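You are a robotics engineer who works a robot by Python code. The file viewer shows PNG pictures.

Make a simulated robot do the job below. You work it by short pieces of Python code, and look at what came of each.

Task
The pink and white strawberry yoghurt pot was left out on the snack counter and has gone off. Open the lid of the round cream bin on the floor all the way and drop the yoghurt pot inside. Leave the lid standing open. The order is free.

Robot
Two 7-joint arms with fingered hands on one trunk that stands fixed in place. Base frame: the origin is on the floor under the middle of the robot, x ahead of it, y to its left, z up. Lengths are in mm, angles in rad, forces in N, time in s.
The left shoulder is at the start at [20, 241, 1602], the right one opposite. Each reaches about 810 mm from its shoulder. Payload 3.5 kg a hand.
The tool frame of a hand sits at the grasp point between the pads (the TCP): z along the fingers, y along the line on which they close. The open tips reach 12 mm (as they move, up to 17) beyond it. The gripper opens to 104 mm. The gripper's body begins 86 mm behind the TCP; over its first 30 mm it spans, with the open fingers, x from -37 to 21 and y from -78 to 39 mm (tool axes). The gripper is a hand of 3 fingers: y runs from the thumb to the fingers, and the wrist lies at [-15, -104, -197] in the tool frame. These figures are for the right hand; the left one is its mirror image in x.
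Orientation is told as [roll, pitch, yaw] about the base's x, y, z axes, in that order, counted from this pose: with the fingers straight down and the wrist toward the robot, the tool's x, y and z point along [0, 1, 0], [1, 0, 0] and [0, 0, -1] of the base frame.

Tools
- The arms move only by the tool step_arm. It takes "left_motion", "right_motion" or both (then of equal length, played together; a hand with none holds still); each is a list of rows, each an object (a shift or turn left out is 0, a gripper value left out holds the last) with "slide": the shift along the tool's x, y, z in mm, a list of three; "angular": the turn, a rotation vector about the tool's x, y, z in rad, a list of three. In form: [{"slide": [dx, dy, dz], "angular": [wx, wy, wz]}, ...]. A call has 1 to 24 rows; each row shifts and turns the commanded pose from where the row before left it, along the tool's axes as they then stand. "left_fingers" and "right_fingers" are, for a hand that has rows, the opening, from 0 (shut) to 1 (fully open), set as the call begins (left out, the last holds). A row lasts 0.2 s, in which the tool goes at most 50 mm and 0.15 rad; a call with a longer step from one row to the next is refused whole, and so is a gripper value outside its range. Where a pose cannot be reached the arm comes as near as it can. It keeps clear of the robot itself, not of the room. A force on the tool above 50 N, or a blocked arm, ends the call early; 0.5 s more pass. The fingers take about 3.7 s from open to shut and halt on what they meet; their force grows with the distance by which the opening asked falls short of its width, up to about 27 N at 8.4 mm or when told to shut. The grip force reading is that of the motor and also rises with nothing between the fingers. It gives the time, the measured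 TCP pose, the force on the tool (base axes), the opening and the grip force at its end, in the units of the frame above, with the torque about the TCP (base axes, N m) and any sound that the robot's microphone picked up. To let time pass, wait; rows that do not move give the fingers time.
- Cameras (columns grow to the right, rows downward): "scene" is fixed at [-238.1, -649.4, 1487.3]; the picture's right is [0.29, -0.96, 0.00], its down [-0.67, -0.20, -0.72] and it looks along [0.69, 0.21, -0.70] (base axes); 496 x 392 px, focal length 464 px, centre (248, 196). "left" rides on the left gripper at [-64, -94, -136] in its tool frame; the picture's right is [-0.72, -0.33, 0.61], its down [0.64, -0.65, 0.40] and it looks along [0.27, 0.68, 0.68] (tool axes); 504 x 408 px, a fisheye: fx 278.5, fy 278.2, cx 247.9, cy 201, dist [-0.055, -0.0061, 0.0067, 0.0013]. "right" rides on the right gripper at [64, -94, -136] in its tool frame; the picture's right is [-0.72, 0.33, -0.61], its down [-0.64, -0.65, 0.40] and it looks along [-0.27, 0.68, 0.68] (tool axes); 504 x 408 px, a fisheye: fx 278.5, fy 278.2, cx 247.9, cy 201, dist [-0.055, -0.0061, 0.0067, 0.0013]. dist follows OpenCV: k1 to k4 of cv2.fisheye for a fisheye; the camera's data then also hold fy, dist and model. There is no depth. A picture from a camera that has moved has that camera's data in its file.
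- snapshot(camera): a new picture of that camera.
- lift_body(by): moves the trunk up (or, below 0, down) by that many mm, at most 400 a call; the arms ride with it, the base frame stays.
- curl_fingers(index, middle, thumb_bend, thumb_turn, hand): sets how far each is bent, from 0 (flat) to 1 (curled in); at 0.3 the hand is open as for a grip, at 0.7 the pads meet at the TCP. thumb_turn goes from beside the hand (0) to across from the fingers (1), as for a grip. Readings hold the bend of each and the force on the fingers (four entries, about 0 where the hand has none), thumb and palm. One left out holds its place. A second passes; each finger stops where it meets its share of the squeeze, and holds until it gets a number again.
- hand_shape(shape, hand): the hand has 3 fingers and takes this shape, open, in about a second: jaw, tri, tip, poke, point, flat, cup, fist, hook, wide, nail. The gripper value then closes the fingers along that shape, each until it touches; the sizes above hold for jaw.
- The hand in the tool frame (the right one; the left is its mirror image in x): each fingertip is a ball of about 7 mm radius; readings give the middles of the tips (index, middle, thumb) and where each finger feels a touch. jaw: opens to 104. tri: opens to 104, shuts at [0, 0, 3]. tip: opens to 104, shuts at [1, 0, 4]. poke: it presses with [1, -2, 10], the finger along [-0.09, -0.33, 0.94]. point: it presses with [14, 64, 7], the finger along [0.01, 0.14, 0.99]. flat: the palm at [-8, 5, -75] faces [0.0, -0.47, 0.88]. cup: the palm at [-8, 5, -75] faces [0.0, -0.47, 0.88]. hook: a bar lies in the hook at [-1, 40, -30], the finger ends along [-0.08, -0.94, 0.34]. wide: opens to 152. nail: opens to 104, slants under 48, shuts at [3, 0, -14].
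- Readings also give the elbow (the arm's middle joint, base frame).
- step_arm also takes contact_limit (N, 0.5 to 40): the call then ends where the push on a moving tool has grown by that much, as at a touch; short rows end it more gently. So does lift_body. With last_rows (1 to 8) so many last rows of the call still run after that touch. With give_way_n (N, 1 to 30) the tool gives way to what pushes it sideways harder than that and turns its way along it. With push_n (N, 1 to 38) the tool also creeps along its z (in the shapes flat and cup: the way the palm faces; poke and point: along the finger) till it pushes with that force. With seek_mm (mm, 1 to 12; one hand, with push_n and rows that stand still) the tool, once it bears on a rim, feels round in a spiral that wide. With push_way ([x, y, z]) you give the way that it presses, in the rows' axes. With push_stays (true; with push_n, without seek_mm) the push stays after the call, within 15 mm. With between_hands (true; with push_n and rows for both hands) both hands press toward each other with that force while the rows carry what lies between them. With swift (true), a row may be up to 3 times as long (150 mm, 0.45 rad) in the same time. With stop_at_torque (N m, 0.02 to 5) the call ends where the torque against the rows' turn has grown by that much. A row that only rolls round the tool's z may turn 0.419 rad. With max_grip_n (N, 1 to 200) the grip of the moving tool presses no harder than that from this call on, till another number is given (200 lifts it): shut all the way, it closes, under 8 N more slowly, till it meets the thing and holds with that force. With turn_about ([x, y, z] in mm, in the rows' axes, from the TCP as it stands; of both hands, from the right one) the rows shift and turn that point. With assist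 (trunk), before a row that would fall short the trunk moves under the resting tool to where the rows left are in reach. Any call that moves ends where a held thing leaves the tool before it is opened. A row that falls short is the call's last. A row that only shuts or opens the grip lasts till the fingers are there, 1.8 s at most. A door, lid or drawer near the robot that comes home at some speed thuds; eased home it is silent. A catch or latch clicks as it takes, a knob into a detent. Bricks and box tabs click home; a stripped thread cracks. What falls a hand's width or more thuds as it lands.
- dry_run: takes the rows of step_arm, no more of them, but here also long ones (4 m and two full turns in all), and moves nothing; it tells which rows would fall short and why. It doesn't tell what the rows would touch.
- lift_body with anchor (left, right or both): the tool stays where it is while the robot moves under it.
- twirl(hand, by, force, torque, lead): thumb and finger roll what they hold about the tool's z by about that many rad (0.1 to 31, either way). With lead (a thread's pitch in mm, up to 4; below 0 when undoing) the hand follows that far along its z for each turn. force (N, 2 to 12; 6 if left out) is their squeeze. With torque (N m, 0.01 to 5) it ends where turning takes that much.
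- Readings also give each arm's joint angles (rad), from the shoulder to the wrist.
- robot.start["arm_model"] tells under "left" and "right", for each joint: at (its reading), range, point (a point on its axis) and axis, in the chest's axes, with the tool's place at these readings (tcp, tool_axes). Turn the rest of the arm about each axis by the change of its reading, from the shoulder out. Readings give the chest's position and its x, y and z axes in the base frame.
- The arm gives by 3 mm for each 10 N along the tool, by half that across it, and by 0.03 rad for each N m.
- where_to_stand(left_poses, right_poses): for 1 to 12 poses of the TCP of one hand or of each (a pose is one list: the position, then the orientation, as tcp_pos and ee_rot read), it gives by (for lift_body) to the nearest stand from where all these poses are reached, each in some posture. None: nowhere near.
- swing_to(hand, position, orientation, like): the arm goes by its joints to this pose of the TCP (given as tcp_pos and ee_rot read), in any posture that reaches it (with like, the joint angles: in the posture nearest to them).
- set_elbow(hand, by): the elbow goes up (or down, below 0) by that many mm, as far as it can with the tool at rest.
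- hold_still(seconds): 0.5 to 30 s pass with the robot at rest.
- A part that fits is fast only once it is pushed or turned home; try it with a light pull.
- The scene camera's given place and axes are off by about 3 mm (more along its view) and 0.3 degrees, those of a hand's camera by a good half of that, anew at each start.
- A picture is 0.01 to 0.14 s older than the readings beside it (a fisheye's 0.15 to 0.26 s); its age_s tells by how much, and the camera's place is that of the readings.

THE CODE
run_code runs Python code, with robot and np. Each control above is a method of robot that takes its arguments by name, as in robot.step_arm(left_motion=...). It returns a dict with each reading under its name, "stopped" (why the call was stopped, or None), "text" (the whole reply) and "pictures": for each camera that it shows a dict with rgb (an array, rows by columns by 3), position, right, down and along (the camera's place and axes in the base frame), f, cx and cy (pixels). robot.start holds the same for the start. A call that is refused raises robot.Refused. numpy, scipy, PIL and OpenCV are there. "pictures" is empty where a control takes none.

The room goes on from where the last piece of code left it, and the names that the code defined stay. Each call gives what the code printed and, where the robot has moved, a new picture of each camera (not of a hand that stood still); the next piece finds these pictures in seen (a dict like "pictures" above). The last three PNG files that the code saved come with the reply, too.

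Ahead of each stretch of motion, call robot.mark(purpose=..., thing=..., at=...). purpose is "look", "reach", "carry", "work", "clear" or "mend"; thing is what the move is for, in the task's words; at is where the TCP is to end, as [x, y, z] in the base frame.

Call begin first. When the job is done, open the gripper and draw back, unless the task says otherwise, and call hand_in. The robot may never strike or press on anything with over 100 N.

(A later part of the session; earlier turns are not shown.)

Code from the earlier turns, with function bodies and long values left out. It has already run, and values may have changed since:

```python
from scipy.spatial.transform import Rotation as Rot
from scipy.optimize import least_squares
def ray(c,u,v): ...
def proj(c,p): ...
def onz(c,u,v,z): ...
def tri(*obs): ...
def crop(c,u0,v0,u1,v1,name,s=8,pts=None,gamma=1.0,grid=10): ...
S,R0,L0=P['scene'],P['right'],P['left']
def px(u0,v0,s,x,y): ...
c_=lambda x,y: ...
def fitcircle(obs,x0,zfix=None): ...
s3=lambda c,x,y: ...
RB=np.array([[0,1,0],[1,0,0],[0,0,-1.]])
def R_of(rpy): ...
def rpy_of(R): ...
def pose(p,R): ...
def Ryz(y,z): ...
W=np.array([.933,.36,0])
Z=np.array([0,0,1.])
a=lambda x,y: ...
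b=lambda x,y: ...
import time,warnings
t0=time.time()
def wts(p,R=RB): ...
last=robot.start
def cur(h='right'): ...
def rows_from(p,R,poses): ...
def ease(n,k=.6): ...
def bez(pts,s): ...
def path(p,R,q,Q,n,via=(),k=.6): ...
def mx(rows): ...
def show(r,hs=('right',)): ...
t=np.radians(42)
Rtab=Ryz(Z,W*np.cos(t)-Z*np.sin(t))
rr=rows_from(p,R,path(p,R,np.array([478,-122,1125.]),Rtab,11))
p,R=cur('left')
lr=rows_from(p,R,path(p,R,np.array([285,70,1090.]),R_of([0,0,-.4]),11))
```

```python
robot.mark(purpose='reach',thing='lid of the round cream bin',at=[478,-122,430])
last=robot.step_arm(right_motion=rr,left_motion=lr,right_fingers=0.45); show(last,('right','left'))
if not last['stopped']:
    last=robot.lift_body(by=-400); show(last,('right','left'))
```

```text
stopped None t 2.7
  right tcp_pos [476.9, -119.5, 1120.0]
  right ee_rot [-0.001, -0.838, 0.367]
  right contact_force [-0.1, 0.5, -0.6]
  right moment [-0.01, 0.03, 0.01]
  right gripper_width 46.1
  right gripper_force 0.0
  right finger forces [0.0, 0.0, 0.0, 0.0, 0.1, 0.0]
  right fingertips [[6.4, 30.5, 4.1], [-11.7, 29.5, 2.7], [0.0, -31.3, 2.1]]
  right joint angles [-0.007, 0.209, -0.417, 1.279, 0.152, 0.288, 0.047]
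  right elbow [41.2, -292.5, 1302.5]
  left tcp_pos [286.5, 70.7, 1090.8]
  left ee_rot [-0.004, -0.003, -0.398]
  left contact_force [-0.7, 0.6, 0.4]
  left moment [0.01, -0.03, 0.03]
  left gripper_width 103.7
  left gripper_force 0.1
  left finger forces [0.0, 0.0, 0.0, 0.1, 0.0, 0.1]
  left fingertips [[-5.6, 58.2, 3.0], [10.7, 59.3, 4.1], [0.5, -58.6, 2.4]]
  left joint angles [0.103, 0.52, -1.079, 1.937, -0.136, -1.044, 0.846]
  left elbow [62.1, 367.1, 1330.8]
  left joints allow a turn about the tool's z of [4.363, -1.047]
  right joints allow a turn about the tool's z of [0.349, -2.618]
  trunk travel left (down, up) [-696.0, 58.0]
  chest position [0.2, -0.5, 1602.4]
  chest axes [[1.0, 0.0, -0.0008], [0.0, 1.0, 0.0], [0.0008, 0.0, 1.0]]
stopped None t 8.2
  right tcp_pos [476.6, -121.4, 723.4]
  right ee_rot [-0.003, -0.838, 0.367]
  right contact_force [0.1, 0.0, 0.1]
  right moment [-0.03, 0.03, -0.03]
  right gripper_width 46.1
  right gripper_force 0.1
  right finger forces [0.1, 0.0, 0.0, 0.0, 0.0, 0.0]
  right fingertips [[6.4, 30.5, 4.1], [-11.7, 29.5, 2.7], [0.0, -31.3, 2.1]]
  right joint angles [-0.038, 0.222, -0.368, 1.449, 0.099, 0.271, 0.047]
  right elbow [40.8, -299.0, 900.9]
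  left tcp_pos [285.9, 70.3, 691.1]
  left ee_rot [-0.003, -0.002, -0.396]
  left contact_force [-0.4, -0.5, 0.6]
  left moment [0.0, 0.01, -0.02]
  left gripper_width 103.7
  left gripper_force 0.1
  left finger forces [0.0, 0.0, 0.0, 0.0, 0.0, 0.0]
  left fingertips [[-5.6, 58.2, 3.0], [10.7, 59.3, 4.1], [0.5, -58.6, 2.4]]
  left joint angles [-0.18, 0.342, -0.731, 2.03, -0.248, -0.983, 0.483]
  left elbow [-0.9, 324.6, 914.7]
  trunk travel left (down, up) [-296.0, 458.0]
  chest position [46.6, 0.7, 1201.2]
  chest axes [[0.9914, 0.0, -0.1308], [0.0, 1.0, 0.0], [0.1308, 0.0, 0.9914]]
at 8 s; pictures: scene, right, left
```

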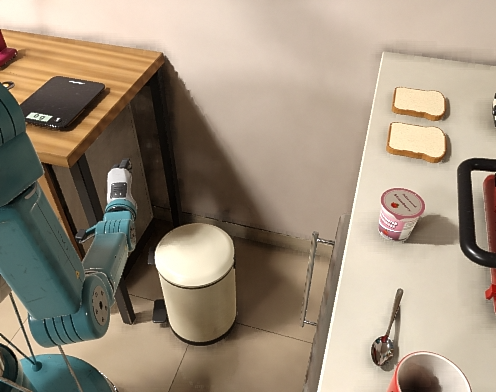

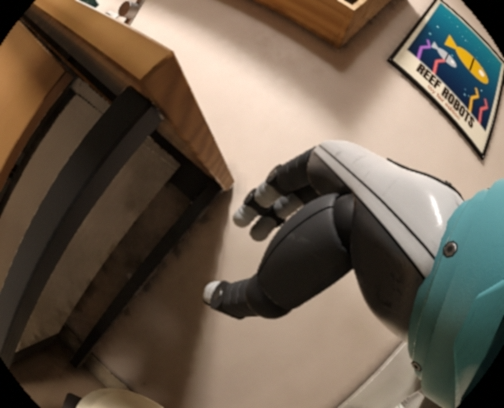

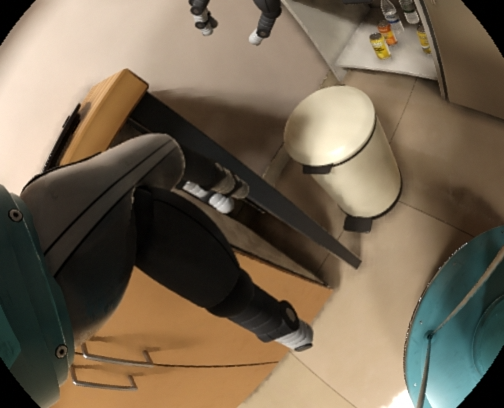

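```python
L1,R1,S1=seen['left'],seen['right'],seen['scene']
last=robot.lift_body(by=-292); show(last,('right','left'))
```

```text
stopped None t 11.8
  right tcp_pos [477.8, -122.9, 474.5]
  right ee_rot [-0.002, -0.833, 0.366]
  right contact_force [-0.1, -0.5, 0.2]
  right moment [-0.01, -0.01, -0.01]
  right gripper_width 46.1
  right gripper_force 0.1
  right finger forces [0.1, 0.0, 0.1, 0.0, 0.0, 0.1]
  right fingertips [[6.4, 30.5, 4.1], [-11.7, 29.5, 2.7], [0.0, -31.3, 2.1]]
  right joint angles [-0.056, 0.229, -0.321, 1.674, 0.059, 0.33, -0.009]
  right elbow [53.7, -300.0, 668.0]
  left tcp_pos [284.2, 72.2, 442.8]
  left ee_rot [0.0, 0.0, -0.398]
  left contact_force [-0.8, -0.5, -0.9]
  left moment [0.0, -0.02, 0.01]
  left gripper_width 103.7
  left gripper_force 0.1
  left finger forces [0.0, 0.1, 0.0, 0.0, 0.1, 0.0]
  left fingertips [[-5.6, 58.2, 3.0], [10.7, 59.3, 4.1], [0.5, -58.6, 2.4]]
  left joint angles [-0.234, 0.34, -0.719, 2.149, -0.508, -0.864, 0.517]
  left elbow [6.1, 323.1, 700.4]
  left hand out of reach, approached as far as the arm can row 1 (row 1: the arm would meet the robot's body; short by 44.0 mm and 0.0 rad)
  trunk travel left (down, up) [-47.0, 707.0]
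  chest position [148.0, 0.7, 953.3]
  chest axes [[0.9127, 0.0, -0.4087], [0.0, 1.0, 0.0], [0.4087, 0.0, 0.9127]]
at 12 s; pictures: scene, right, left
```

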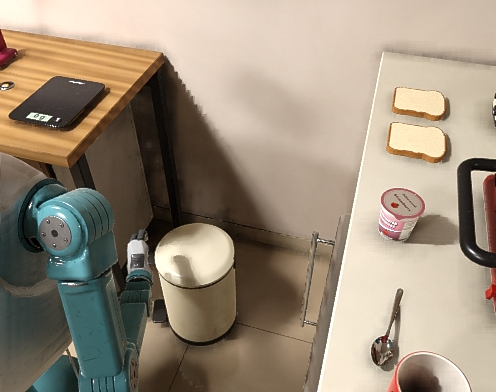

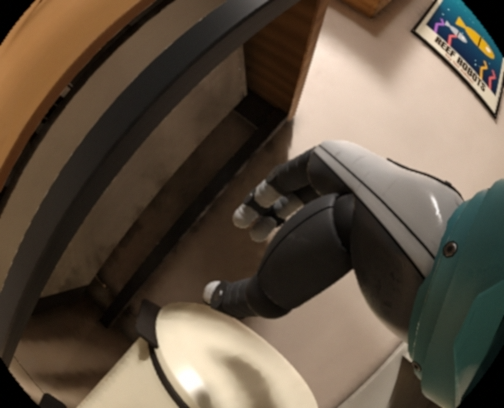

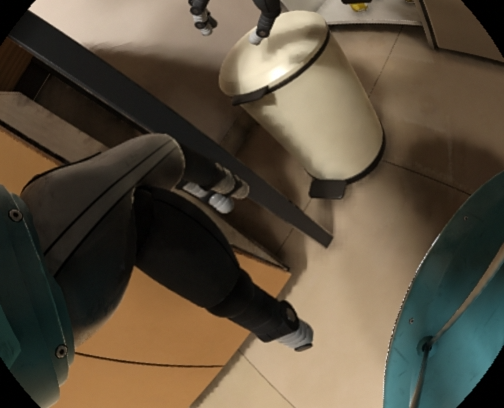

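```python
L2,R2,S2=seen['left'],seen['right'],seen['scene']
crop(R2,115,280,215,410,'a.png',8,gamma=.55)
crop(L2,205,0,345,125,'b.png',8,gamma=.55)
crop(L1,275,75,390,190,'c.png',8,gamma=.55)
```

```text
at 12 s; pictures: a.png, b.png, c.png
```

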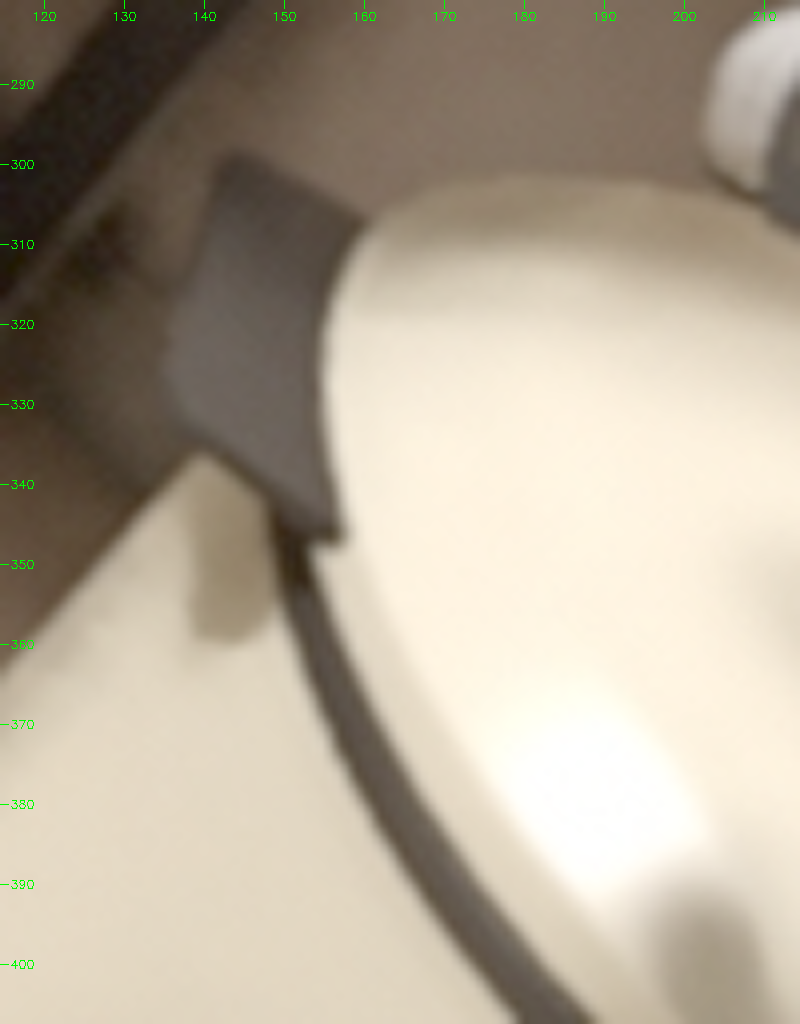

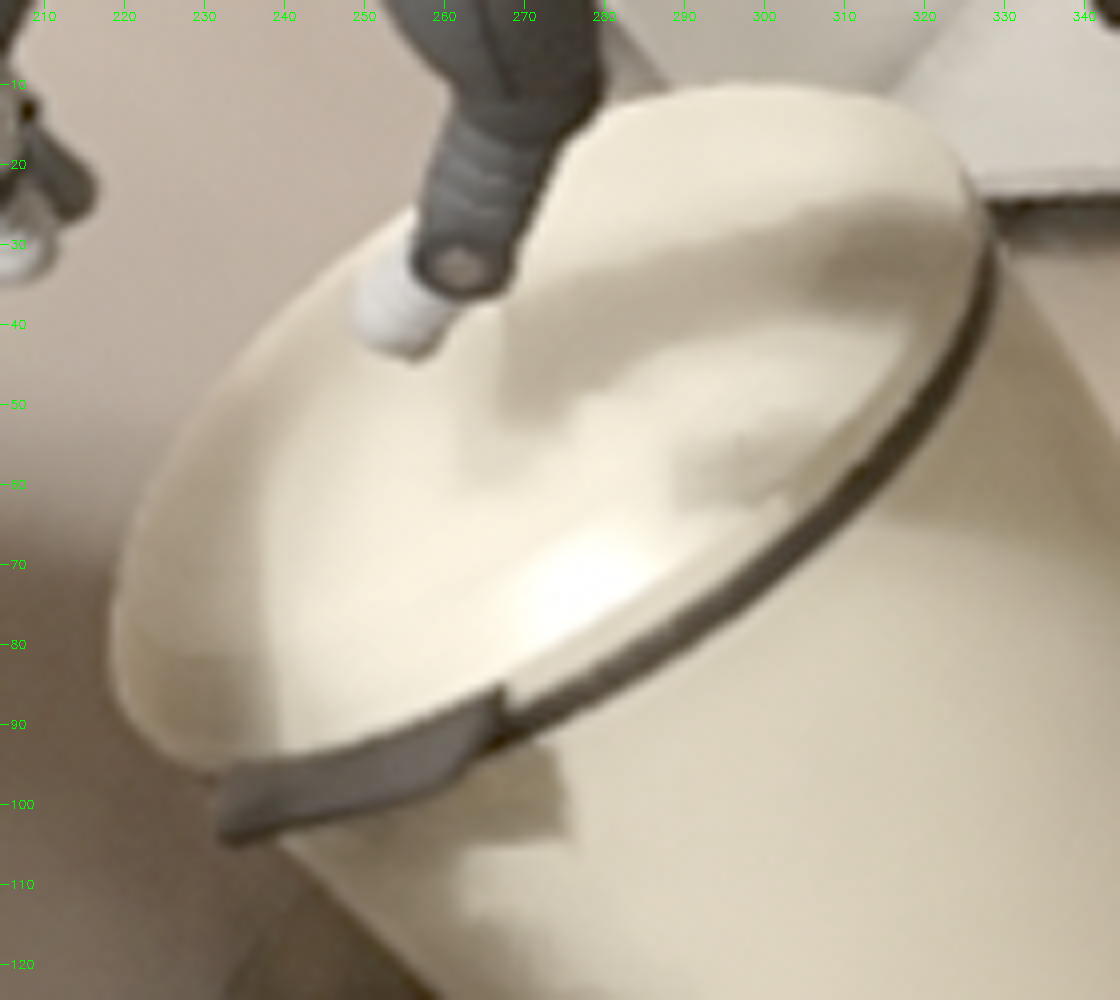

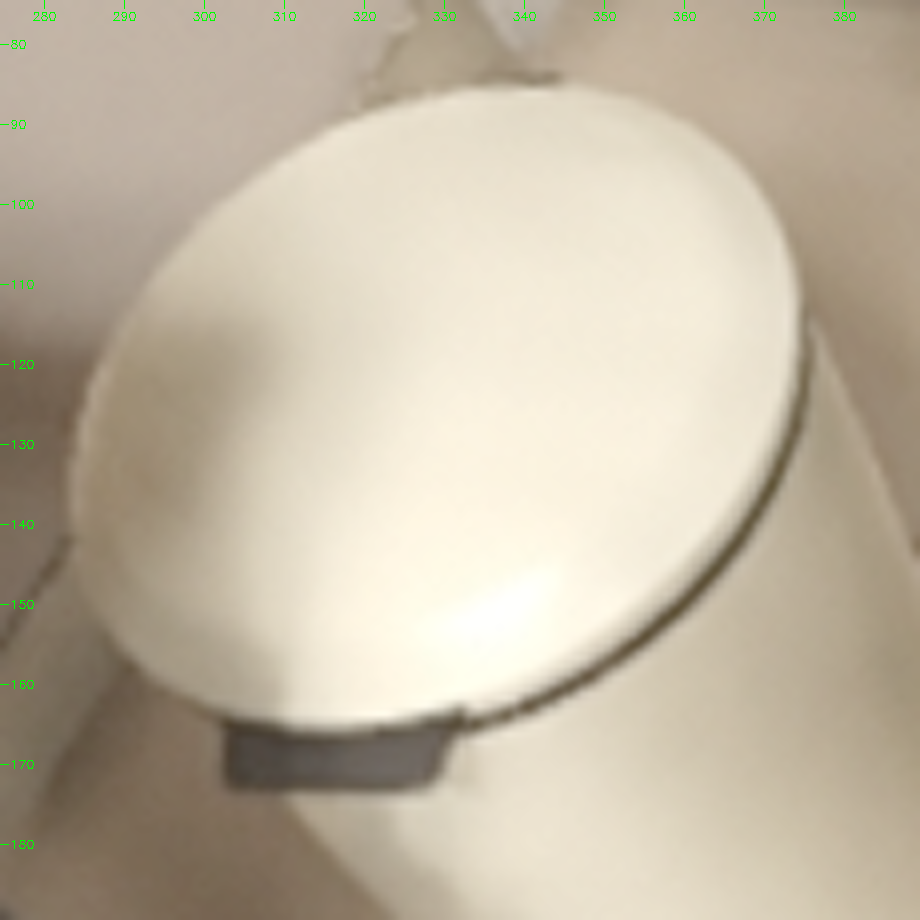

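```python
r2=lambda x,y:(R2,)+px(115,280,8,x,y)
l2=lambda x,y:(L2,)+px(205,0,8,x,y)
l1=lambda x,y:(L1,)+px(275,75,8,x,y)
a=lambda x,y:(S,)+px(135,210,8,x,y)
b=lambda x,y:(R0,)+px(35,155,8,x,y)
print('root near top',tri(r2(346,535),l2(503,683),l1(464,707)))
print('outer near top',tri(r2(168,385),l2(450,772),l1(437,783)))
print('outer far top',tri(r2(226,143),l2(214,828),l1(222,783)))
print('outer near bottom',tri(r2(158,410),l2(457,793),l1(440,793)))
print('root far',tri(r2(370,222),l2(225,768),l1(222,718)))
print('ring bottom',fitcircle([r2(275,570),r2(305,680),r2(365,800),r2(440,915),r2(515,1015),l2(540,738),l2(650,675),l2(780,583),l2(890,480),l2(965,375),l2(997,290),l1(520,720),l1(650,650),l1(750,540),l1(805,420),a(300,600),a(450,634),a(600,611),a(720,537)],[600,-225,120,335]))
print('ring top',fitcircle([r2(313,570),r2(350,680),r2(415,800),r2(500,915),r2(590,1015),l2(540,702),l2(650,638),l2(780,542),l2(890,433),l2(950,350),l2(978,280)],[600,-225,120,335]))
p,R=cur(); print(p+R@np.array(last['right_fingertips'][2]), (proj(L2,p+R@np.array(last['right_fingertips'][2]))-[205,0]+.5)*8,(proj(R2,p+R@np.array(last['right_fingertips'][2]))-[115,280]+.5)*8)
print('hinge near', tri(l1(562,78),c_(580,150),a(797,440)))
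```

```text
root near top (array([ 516.799, -127.614,  359.088]), [1.76, 1.07, 0.82])
outer near top (array([ 509.277, -102.63 ,  362.345]), [1.95, 1.25, 1.1])
outer far top (array([573.968, -81.417, 360.274]), [2.75, 1.26, 1.27])
outer near bottom (array([ 512.298, -102.619,  356.058]), [1.41, 1.15, 0.83])
root far (array([ 591.31 , -100.597,  357.392]), [1.36, 0.62, 0.69])
ring bottom (array([ 597.445, -229.425,  125.938,  340.188]), array([ 0.9,  0.8, -0.5, -1.4, -1.4,  1.4,  0.4,  0.3,  0.2, -0.7, -0.9,
       -1.9, -0.7, -1.9, -1.6,  3.8,  2.5,  1.8, -1.1]))
ring top (array([ 608.611, -232.194,  134.169,  345.978]), array([ 0.3,  0.9,  0.4, -0.7, -1.7, -0.8,  0. ,  0.8,  0.7,  0.6, -0.6]))
[ 459.593 -129.883  449.927] [[396.654 329.649]] [[802.514 142.007]]
hinge near (array([ 602.18 , -358.241,  355.047]), [2.59, 2.52, 4.92])
at 12 s; pictures: none, as the robot has not moved
```

```python
yaw=np.radians(21); W=np.array([np.cos(yaw),np.sin(yaw),0]);U=np.array([-np.sin(yaw),np.cos(yaw),0])
C=np.array([597,-227,0.]); H=C-125*U+350*Z
def B(w,u,z): return C+w*W+u*U+z*Z
def inB(p): p=np.array(p)-C; return np.array([p@W,p@U,p@Z])
def Rt(deg): t=np.radians(deg); return Ryz(Z,W*np.cos(t)-Z*np.sin(t))
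TH=np.array([0,-31.3,2.1])
def lidR(th): return Rot.from_rotvec(W*np.radians(th)).as_matrix()
def arc_pose(th,r=260,n=-2.5,w=-18,tip=TH):
    s=min(th/100,1.1)
    tilt=48-38*s; inw=32*s*s
    Q=lidR(th)@Rot.from_rotvec(-Z*np.radians(inw)).as_matrix()@Rt(tilt)
    T=H+lidR(th)@(r*U+n*Z+w*W)
    return T-Q@tip,Q
p,R=cur()
ps=[(B(-58,140,339)-Rt(48)@TH,Rt(48)),(B(-18,136,339)-Rt(48)@TH,Rt(48))]+[arc_pose(th) for th in range(0,121,10)]
for q,Q in ps: print(q,rpy_of(Q),'wrist',q+Q@[-15,-104,-197],np.linalg.norm(q+Q@[-15,-104,-197]-[166,-240,945]).round(),'cam',q+Q@[64,-94,-136])
print(robot.dry_run(right_motion=rows_from(p,R,ps))['text'])
```

```text
[ 513.084 -109.252  361.504] [ 0.    -0.733  0.367] wrist [ 323.243 -198.192  438.314] 532.0 cam [ 339.976 -107.149  399.674]
[551.861 -98.651 361.504] [ 0.    -0.733  0.367] wrist [ 362.02  -187.592  438.314] 546.0 cam [378.752 -96.548 399.674]
[552.22  -99.585 370.004] [ 0.    -0.733  0.367] wrist [ 362.378 -188.526  446.814] 538.0 cam [379.111 -97.482 408.174]
[ 553.569 -107.399  416.207] [ 0.247 -0.783  0.184] wrist [ 362.734 -206.895  475.639] 510.0 cam [ 380.499 -110.464  454.487]
[ 557.799 -122.974  460.111] [ 0.508 -0.79  -0.034] wrist [ 363.907 -225.368  502.199] 485.0 cam [ 384.85  -127.328  498.812]
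[ 564.671 -145.698  500.254] [ 0.75  -0.748 -0.256] wrist [ 365.99  -243.79   527.708] 463.0 cam [ 392.207 -147.916  541.233]
[ 573.858 -174.724  535.364] [ 0.944 -0.66  -0.453] wrist [ 369.356 -262.519  553.274] 442.0 cam [ 402.765 -172.318  581.726]
[ 584.966 -209.023  564.394] [ 1.081 -0.536 -0.612] wrist [ 374.643 -282.375  579.682] 423.0 cam [ 416.841 -200.8    620.019]
[ 597.557 -247.435  586.548] [ 1.16  -0.388 -0.737] wrist [ 382.691 -304.5    607.195] 406.0 cam [ 434.81  -233.695  655.488]
[ 611.175 -288.725  601.29 ] [ 1.191 -0.228 -0.835] wrist [ 394.454 -330.177  635.406] 395.0 cam [ 457.035 -271.242  687.1  ]
[ 625.372 -331.632  608.336] [ 1.179 -0.061 -0.917] wrist [ 410.882 -360.578  663.164] 392.0 cam [ 483.764 -313.415  713.422]
[ 639.725 -374.91   607.628] [ 1.13   0.104 -0.987] wrist [ 432.78  -396.5    688.607] 402.0 cam [ 515.028 -359.744  732.723]
[ 653.851 -417.362  599.311] [ 1.046  0.265 -1.051] wrist [ 460.661 -438.103  709.299] 426.0 cam [ 550.548 -409.182  743.15 ]
[ 667.415 -457.851  583.695] [ 0.929  0.415 -1.112] wrist [ 494.61  -484.698  722.503] 466.0 cam [ 589.654 -460.026  742.995]
[ 681.328 -494.095  560.044] [ 0.949  0.589 -1.103] wrist [ 517.361 -543.968  703.145] 524.0 cam [ 613.62  -522.461  721.411]
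every row is in reach
right fingertips at the last pose, as now bent (base frame): [[699.0, -514.0, 545.0], [686.0, -512.0, 534.0], [671.0, -469.0, 576.0]]
at 12 s; pictures: scene
```

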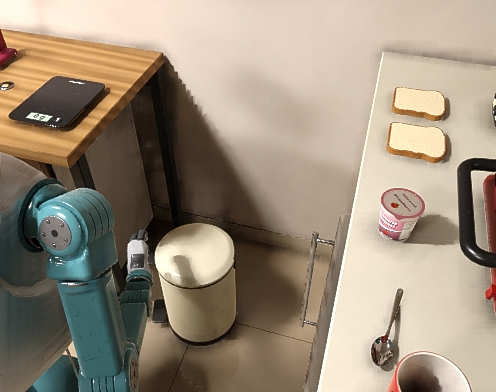

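```python
p,R=cur()
q=B(-55,140,339)-Rt(48)@TH
robot.mark(purpose='reach',thing='lid of the round cream bin',at=[552,-99,362])
rr=rows_from(p,R,path(p,R,q,Rt(48),7,via=[q-25*W+25*Z]))
last=robot.step_arm(right_motion=rr); show(last)
R3=robot.snapshot(camera='right')['pictures']['right'];L3=robot.snapshot(camera='left')['pictures']['left']
p,R=cur(); T=p+R@np.array(last['right_fingertips'][2]); print(inB(T))
tabpts=[B(w,u,z) for w in(-35,35) for u in(118,145.6) for z in(355,360)]
crop(R3,170,225,290,345,'a.png',8,pts=tabpts+[T],gamma=.55)
crop(L3,200,40,330,150,'b.png',8,pts=tabpts+[T],gamma=.55)
```

```text
stopped None t 13.6
  right tcp_pos [515.6, -106.7, 362.8]
  right ee_rot [0.003, -0.737, 0.366]
  right contact_force [-0.8, -0.5, 0.0]
  right moment [-0.01, 0.0, -0.04]
  right gripper_width 46.1
  right gripper_force 0.1
  right finger forces [0.1, 0.0, 0.0, 0.0, 0.1, 0.1]
  right fingertips [[6.4, 30.5, 4.1], [-11.7, 29.5, 2.7], [0.0, -31.3, 2.1]]
  right joint angles [0.271, 0.108, -0.384, 1.031, 0.044, 0.531, 0.01]
  right elbow [147.9, -263.1, 642.3]
  right joints allow a turn about the tool's z of [0.349, -2.269]
  trunk travel left (down, up) [-47.0, 707.0]
  chest position [148.0, 0.7, 953.3]
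  chest axes [[0.9126, 0.0, -0.4087], [0.0, 1.0, 0.0], [0.4087, 0.0, 0.9126]]
[-54.648 141.498 340.209]
at 14 s; pictures: scene, right, a.png, b.png
```

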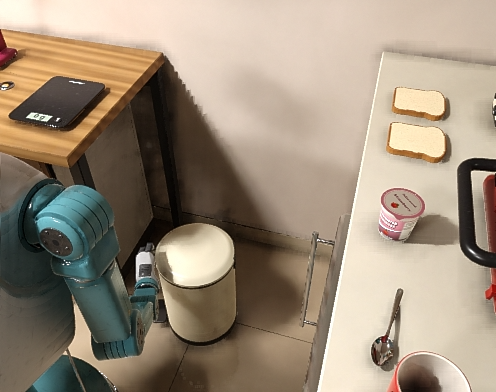

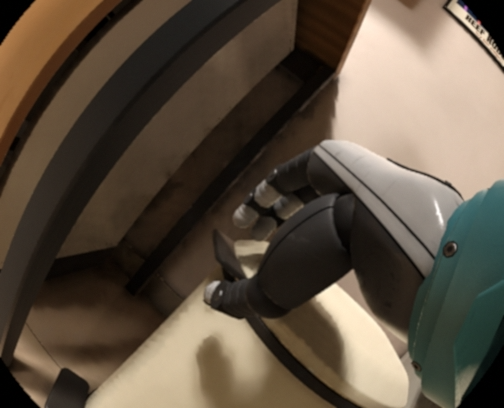

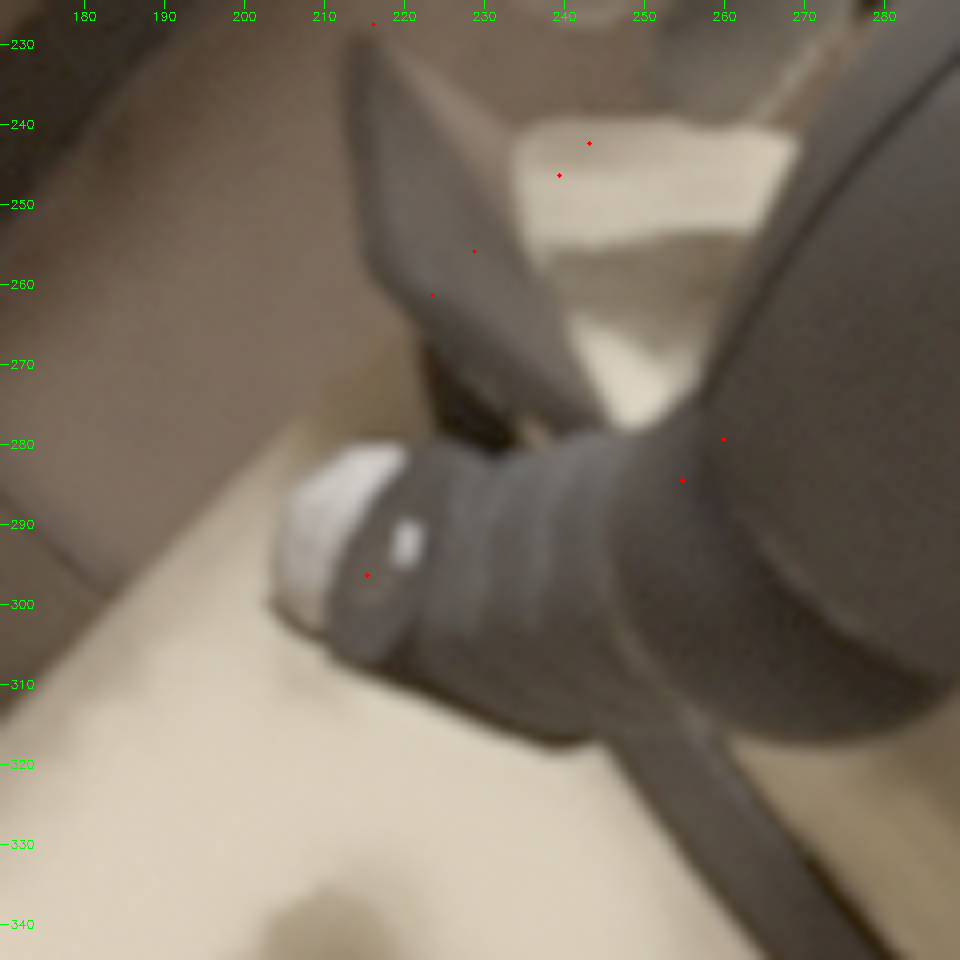

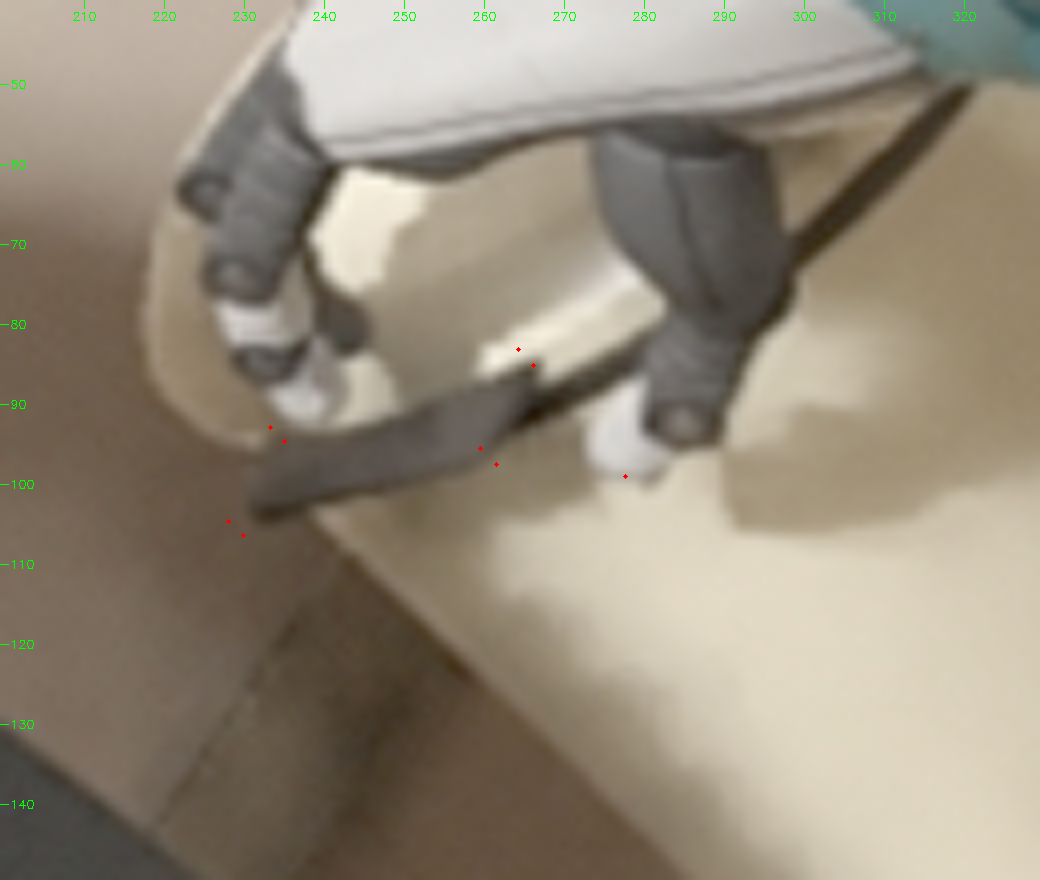

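```python
r3=lambda x,y:(R3,)+px(170,225,8,x,y)
l3=lambda x,y:(L3,)+px(200,40,8,x,y)
def tb(n,*o): p_,e=tri(*o); print(n,inB(p_).round(1),e)
tb('near outer R2R3',r2(163,397),r3(380,245))
tb('far outer R2R3',r2(222,152),r3(352,35))
tb('near outer R3L3',l3(482,460),r3(380,245))
tb('far outer R3L3',l3(250,513),r3(352,35))
tb('thumb',l3(622,452),r3(352,540))
tb('thumb joint side',l3(683,425),r3(380,580))
tb('root near',r2(346,535),r3(612,420)); tb('root near',l3(535,360),r3(612,420))
# wall silhouette in R3: tangent distance of the rays from the bin axis
for o in (r3(20,705),r3(150,570),r3(290,430),r2(10,660),r2(190,460)):
    d=ray(*o)[:2];d/=np.linalg.norm(d); e=C[:2]-o[0]['position'][:2]; print('wall',abs(d[0]*e[1]-d[1]*e[0]))
```

```text
near outer R2R3 [-22.8 146.2 351.9] [1.4, 1.93]
far outer R2R3 [ 43.3 144.1 350.8] [0.31, 0.39]
near outer R3L3 [-36.3 150.5 357.9] [1.57, 3.93]
far outer R3L3 [ 30.6 145.6 356.1] [1.95, 3.96]
thumb [-60.2 145.3 346.4] [1.71, 4.69]
thumb joint side [-81.  151.2 354.2] [1.91, 5.87]
root near [-28.2 121.  353.1] [2.26, 3.09]
root near [-43.5 128.6 360.3] [2.0, 5.17]
wall 125.60322406688657
wall 125.71639732107678
wall 125.24013457006164
wall 124.6957203091444
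wall 124.5830310455791
at 14 s; pictures: none, as the robot has not moved
```

```python
p,R=cur()
q=B(-14,136.5,336)-Rt(48)@TH
rr=rows_from(p,R,path(p,R,q,Rt(48),5,via=[q-20*W+1*U]))
last=robot.step_arm(right_motion=rr); show(last)
def snap(c): return robot.snapshot(camera=c)['pictures'][c]
R4,L4=snap('right'),snap('left')
p,R=cur(); T=p+R@np.array(last['right_fingertips'][2]); print(inB(T))
crop(R4,170,215,290,335,'a.png',8,gamma=.55)
crop(L4,200,40,330,150,'b.png',8,gamma=.55)
```

```text
stopped None t 15.0
  right tcp_pos [554.7, -97.0, 356.5]
  right ee_rot [0.001, -0.735, 0.365]
  right contact_force [-3.2, -0.3, -0.1]
  right moment [-0.03, -0.03, 0.01]
  right gripper_width 47.5
  right gripper_force 0.0
  right finger forces [0.1, 0.1, 0.0, 0.1, 2.5, 0.0]
  right fingertips [[6.4, 30.5, 4.1], [-11.7, 29.5, 2.7], [-0.3, -33.3, 3.6]]
  right joint angles [0.414, 0.061, -0.396, 0.85, 0.04, 0.559, 0.024]
  right elbow [189.5, -247.2, 642.3]
  right joints allow a turn about the tool's z of [0.524, -4.887]
  trunk travel left (down, up) [-47.0, 707.0]
  chest position [147.9, 0.7, 953.2]
  chest axes [[0.9127, 0.0, -0.4087], [0.0, 1.0, 0.0], [0.4087, 0.0, 0.9127]]
[-15.192 136.262 331.499]
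at 15 s; pictures: scene, right, a.png, b.png
```

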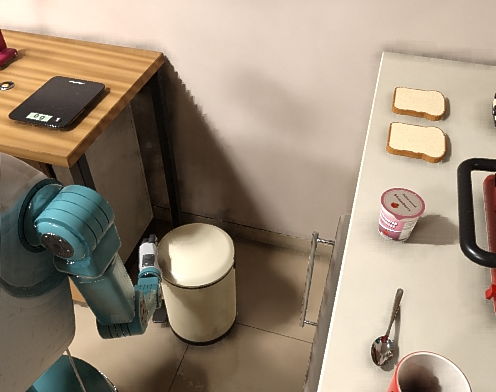

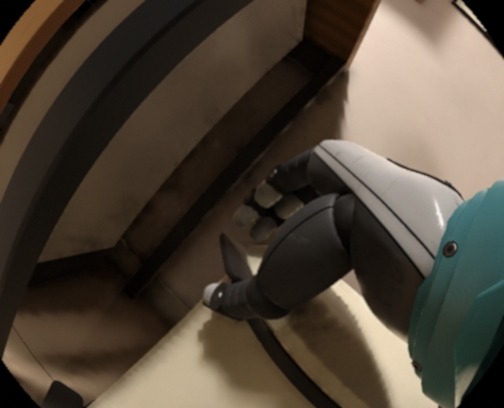

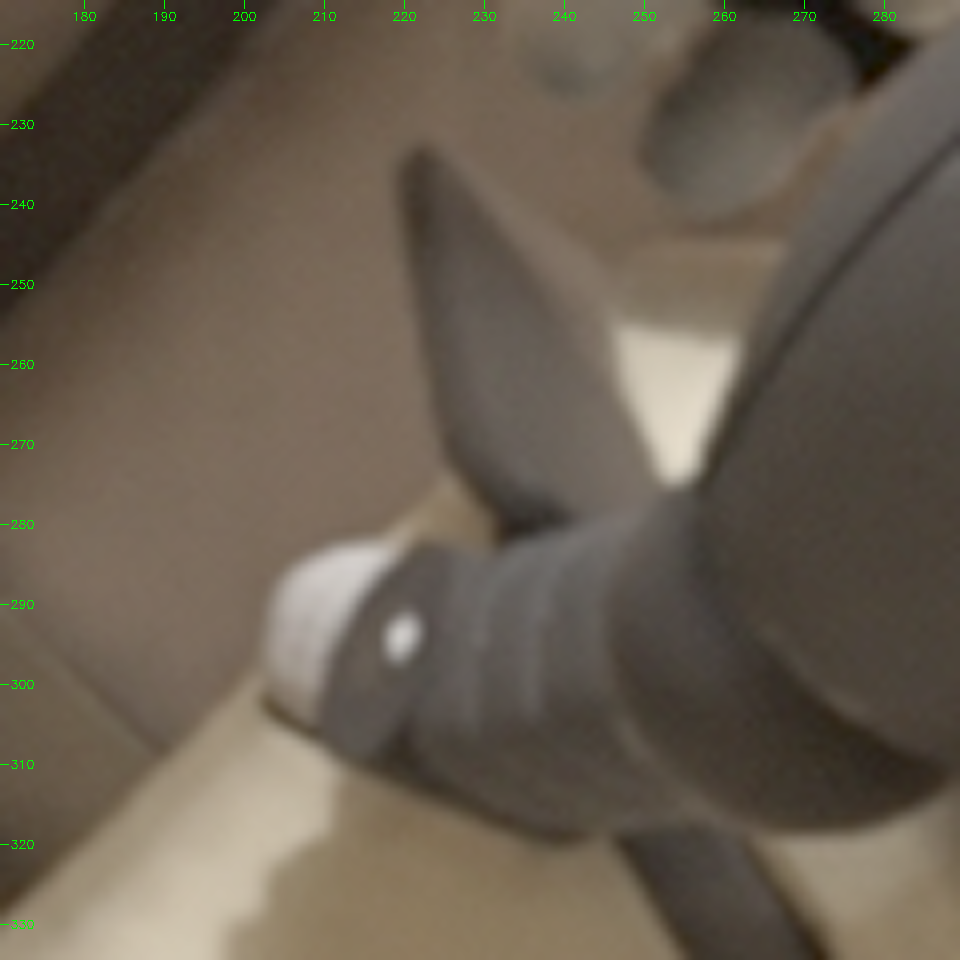

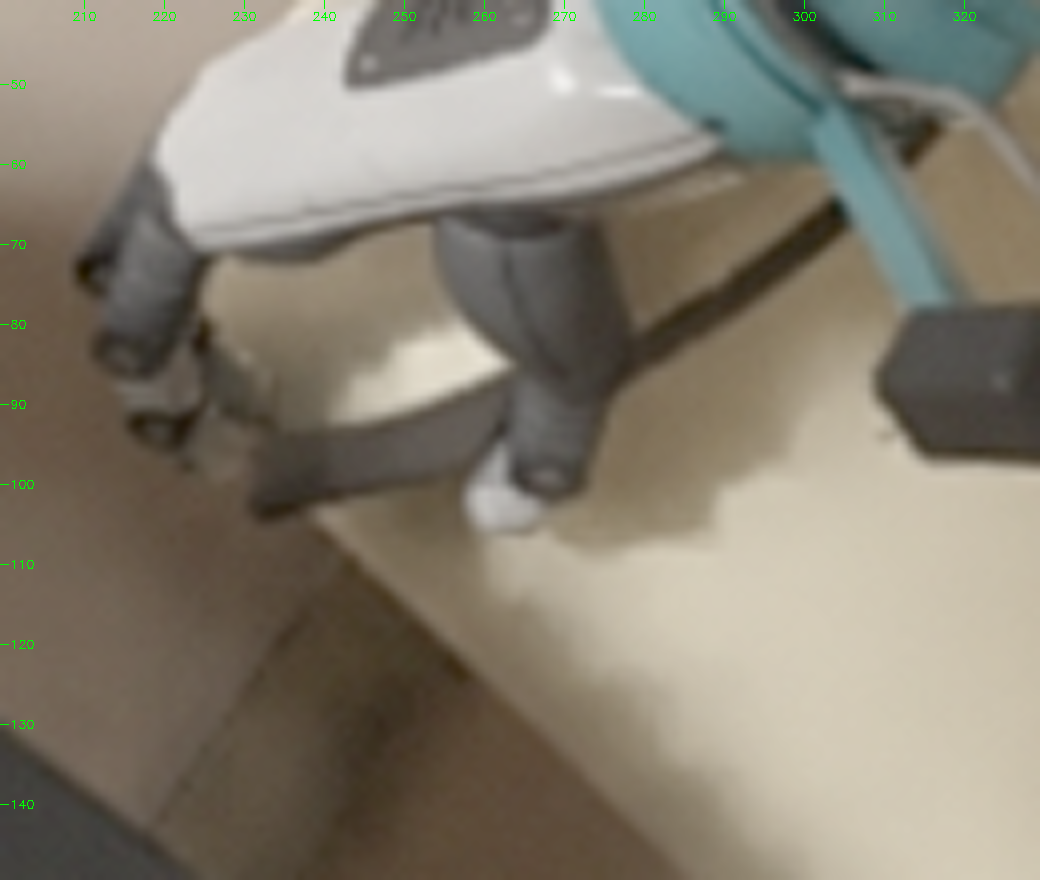

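```python
print(last['text'])
H=C-126*U+345*Z
p,R=cur()
ths=[0,2,5,9,14,19,24,28,30]
ps=[arc_pose(th,r=262-min(th,10)*.2,n=-10,w=-17) for th in ths]
rr=rows_from(p,R,ps); print(mx(rr))
robot.mark(purpose='work',thing='lid of the round cream bin',at=[654,-417,595])
last=robot.step_arm(right_motion=rr); print(last['text'])
R5,L5,S5=snap('right'),snap('left'),snap('scene')
crop(R5,170,215,290,335,'a.png',8,gamma=.55)
crop(L5,150,0,340,150,'b.png',6,gamma=.55)
crop(S5,125,180,265,360,'c.png',6,gamma=.7)
```

```text
t: 15.0
left_tcp_pos: [284.2, 72.1, 442.4]
left_ee_rot: [0.0, 0.0, -0.398]
left_contact_force: [1.2, -0.7, -0.2]
left_moment: [0.0, -0.01, 0.0]
left_gripper_width: 103.7
left_gripper_force: 0.1
left_shape: jaw
left_bend: [0.3, 0.3, 0.3, 0.97]
left_finger forces: [0.0, 0.0, 0.0, 0.0, 0.0, 0.0]
left_fingertips: [[-5.6, 58.2, 3.0], [10.7, 59.3, 4.1], [0.5, -58.6, 2.4]]
left_joint angles: [-0.232, 0.34, -0.719, 2.147, -0.506, -0.864, 0.518]
left_elbow: [6.1, 323.1, 700.4]
right_tcp_pos: [554.7, -97.0, 356.5]
right_ee_rot: [0.001, -0.735, 0.365]
right_contact_force: [-3.2, -0.3, -0.1]
right_moment: [-0.03, -0.03, 0.01]
right_gripper_width: 47.5
right_gripper_force: 0.0
right_shape: jaw
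right_bend: [0.53, 0.53, 0.52, 1.0]
right_finger forces: [0.1, 0.1, 0.0, 0.1, 2.5, 0.0]
right_fingertips: [[6.4, 30.5, 4.1], [-11.7, 29.5, 2.7], [-0.3, -33.3, 3.6]]
right_touch: [-, -, [-1.6, -32.8, -23.2]]
right_joint angles: [0.414, 0.061, -0.396, 0.85, 0.04, 0.559, 0.024]
right_elbow: [189.5, -247.2, 642.3]
right joints allow a turn about the tool's z of: [0.524, -4.887]
trunk travel left (down, up): [-47.0, 707.0]
chest position: [147.9, 0.7, 953.2]
chest axes: [[0.9127, 0.0, -0.4087], [0.0, 1.0, 0.0], [0.4087, 0.0, 0.9127]]
(np.float64(23.40774456568087), np.float64(0.09333198560015665))
t: 17.3
left_tcp_pos: [284.2, 72.2, 442.3]
left_ee_rot: [0.0, 0.0, -0.398]
left_contact_force: [0.0, -1.0, -0.7]
left_moment: [0.0, 0.0, -0.03]
left_gripper_width: 103.7
left_gripper_force: 0.1
left_shape: jaw
left_bend: [0.3, 0.3, 0.3, 0.97]
left_finger forces: [0.1, 0.0, 0.0, 0.0, 0.1, 0.0]
left_fingertips: [[-5.6, 58.2, 3.0], [10.7, 59.3, 4.1], [0.5, -58.6, 2.4]]
left_joint angles: [-0.232, 0.34, -0.719, 2.147, -0.506, -0.862, 0.518]
left_elbow: [6.1, 323.1, 700.4]
right_tcp_pos: [564.9, -143.3, 489.4]
right_ee_rot: [0.74, -0.75, -0.246]
right_contact_force: [-0.8, 1.8, 0.2]
right_moment: [0.05, 0.02, -0.02]
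right_gripper_width: 47.3
right_gripper_force: 0.1
right_shape: jaw
right_bend: [0.53, 0.53, 0.52, 1.0]
right_finger forces: [0.1, 0.0, 0.1, 0.0, 1.5, 0.0]
right_fingertips: [[6.4, 30.5, 4.1], [-11.7, 29.5, 2.7], [0.1, -31.2, 2.8]]
right_touch: [-, -, [-0.8, -31.3, -18.1]]
right_joint angles: [0.222, 0.3, -0.375, 1.452, 0.284, 0.389, 0.454]
right_elbow: [134.0, -320.0, 655.1]
right joints allow a turn about the tool's z of: [0.524, -4.363]
trunk travel left (down, up): [-47.0, 707.0]
chest position: [147.9, 0.7, 953.3]
chest axes: [[0.9127, 0.0, -0.4087], [0.0, 1.0, -0.0001], [0.4087, 0.0001, 0.9127]]
at 17 s; pictures: scene, right, a.png, b.png, c.png
```

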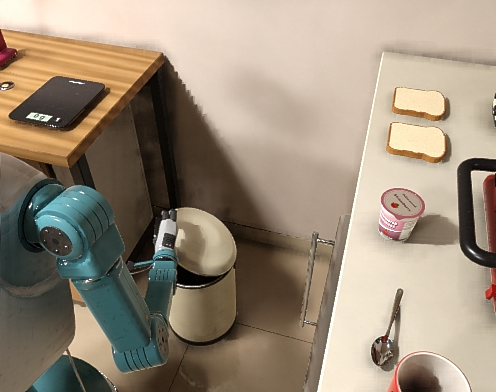

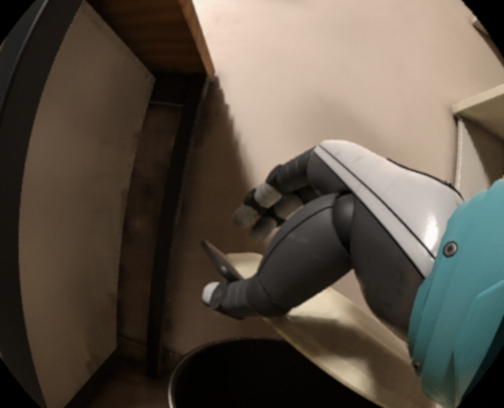

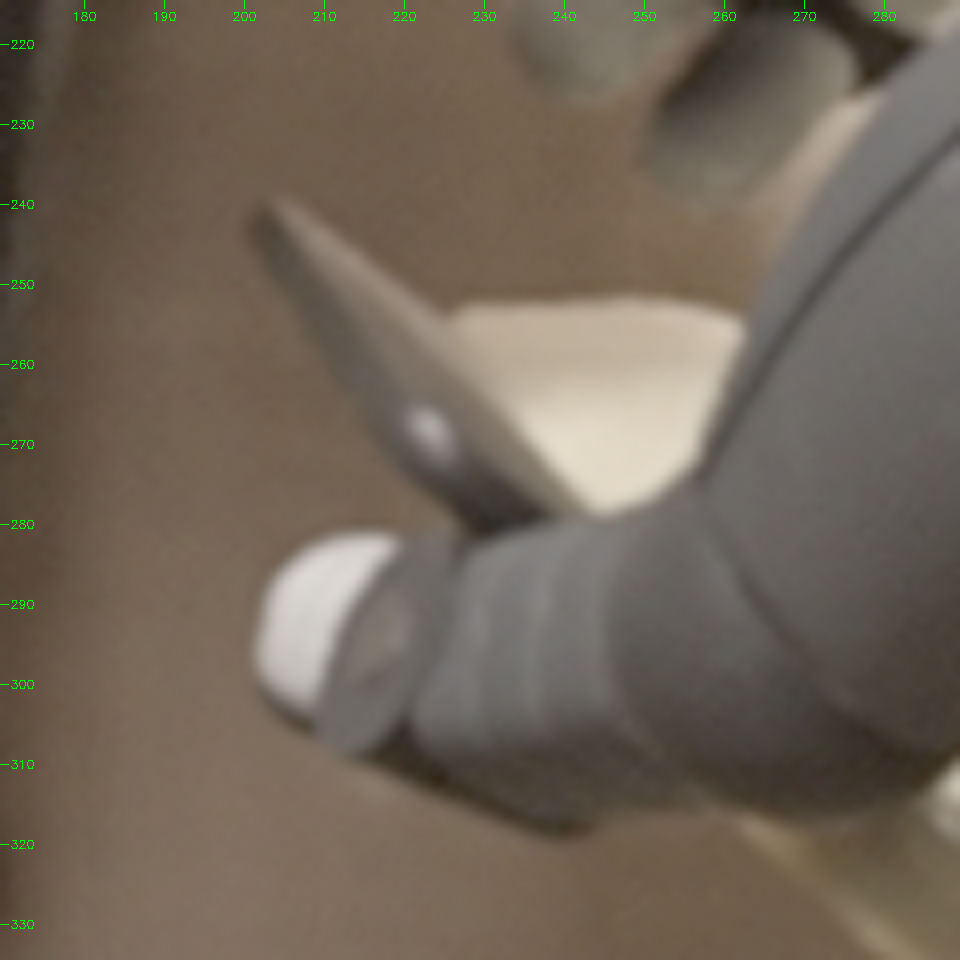

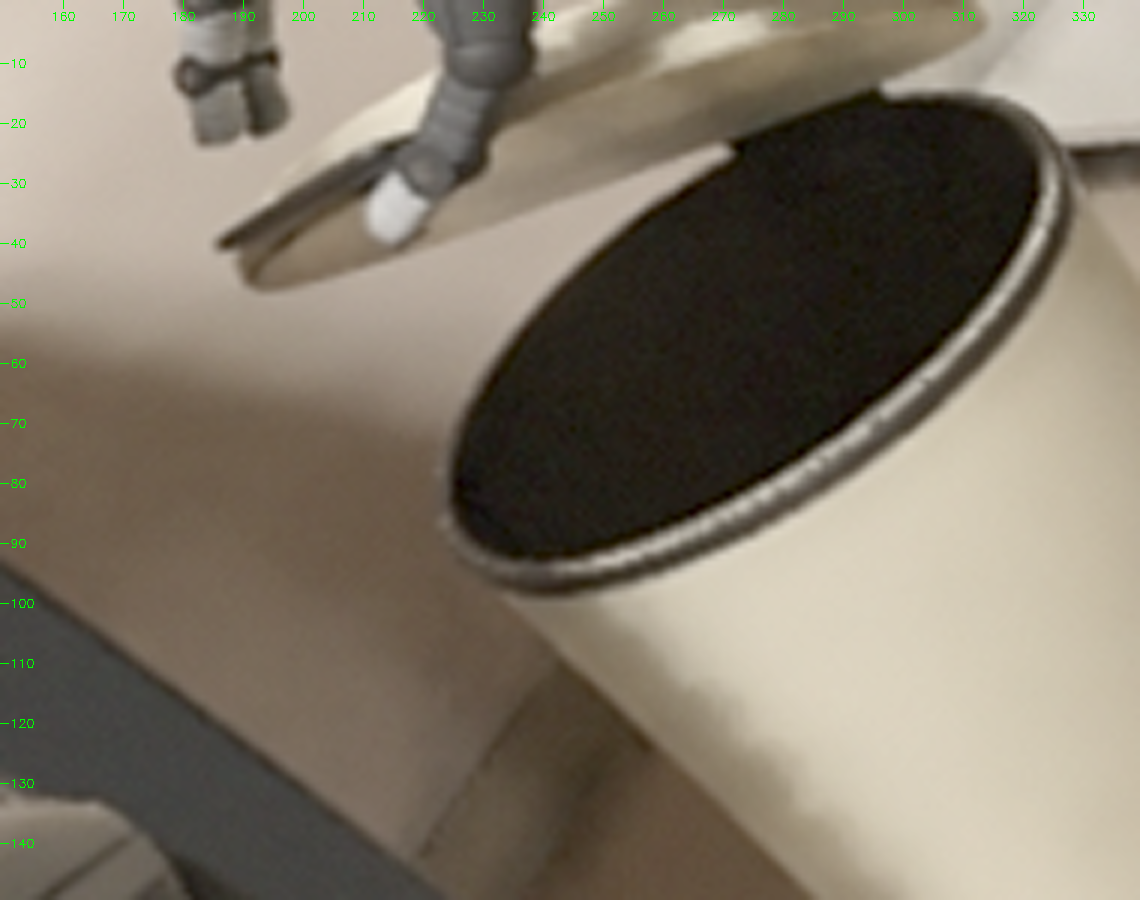

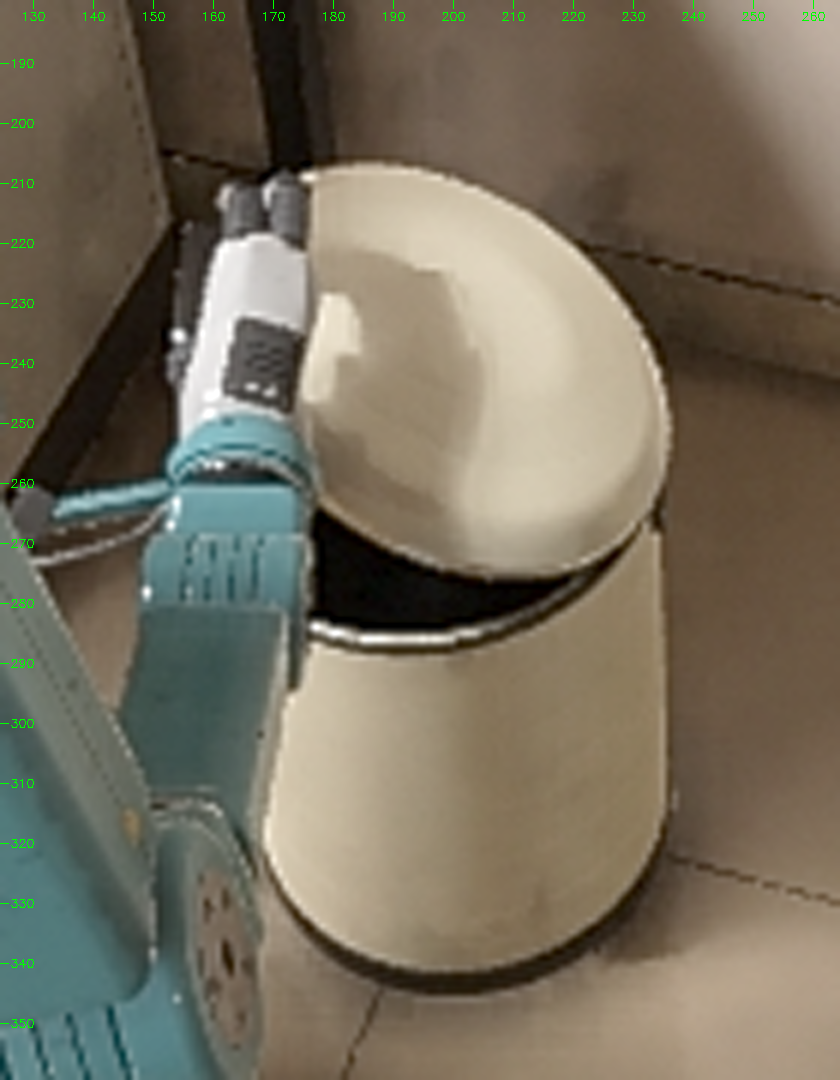

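```python
p,R=cur()
ths=[33,38,44,50,56,62,68,73,77,80]
TH2=np.array([0,-21,2.5])
ps=[arc_pose(th,r=260-(th-30)*.05,n=-10+(th-30)*.1,w=-17,tip=TH+(TH2-TH)*min(1,(i+1)/4)) for i,th in enumerate(ths)]
rr=rows_from(p,R,ps); print(mx(rr))
last=robot.step_arm(right_motion=rr,right_fingers=0.25); show(last); print(last.get('right_touch'))
R6,L6,S6=snap('right'),snap('left'),snap('scene')
crop(R6,160,195,310,335,'a.png',7,gamma=.55)
crop(S6,145,150,305,360,'c.png',5,gamma=.7)
```

```text
(np.float64(27.935559863456835), np.float64(0.11187975163227573))
stopped stopped in row 10 (right hand): the held thing left the tool; the commanded pose is now the measured one t 19.5
  right tcp_pos [616.8, -313.7, 596.6]
  right ee_rot [1.192, -0.089, -0.906]
  right contact_force [-0.2, 0.3, 0.6]
  right moment [0.01, 0.01, -0.01]
  right gripper_width 24.5
  right gripper_force 0.0
  right finger forces [0.0, 0.0, 0.0, 0.0, 0.4, 0.1]
  right fingertips [[6.1, 19.9, 3.9], [-10.7, 20.1, 4.3], [-0.4, -23.3, 4.2]]
  right joint angles [0.201, 0.124, 0.244, 1.855, 0.616, -0.377, 0.806]
  right elbow [126.2, -284.8, 647.8]
  right joints allow a turn about the tool's z of [0.524, -5.236]
  trunk travel left (down, up) [-48.0, 707.0]
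  chest position [147.9, 0.7, 953.3]
  chest axes [[0.9127, 0.0, -0.4087], [0.0, 1.0, 0.0], [0.4087, 0.0, 0.9127]]
  stopped in row 10 (right hand) the held thing left the tool; the commanded pose is now the measured one
[None, None, [-5.5, -17.9, 5.3]]
at 20 s; pictures: scene, right, a.png, c.png
```

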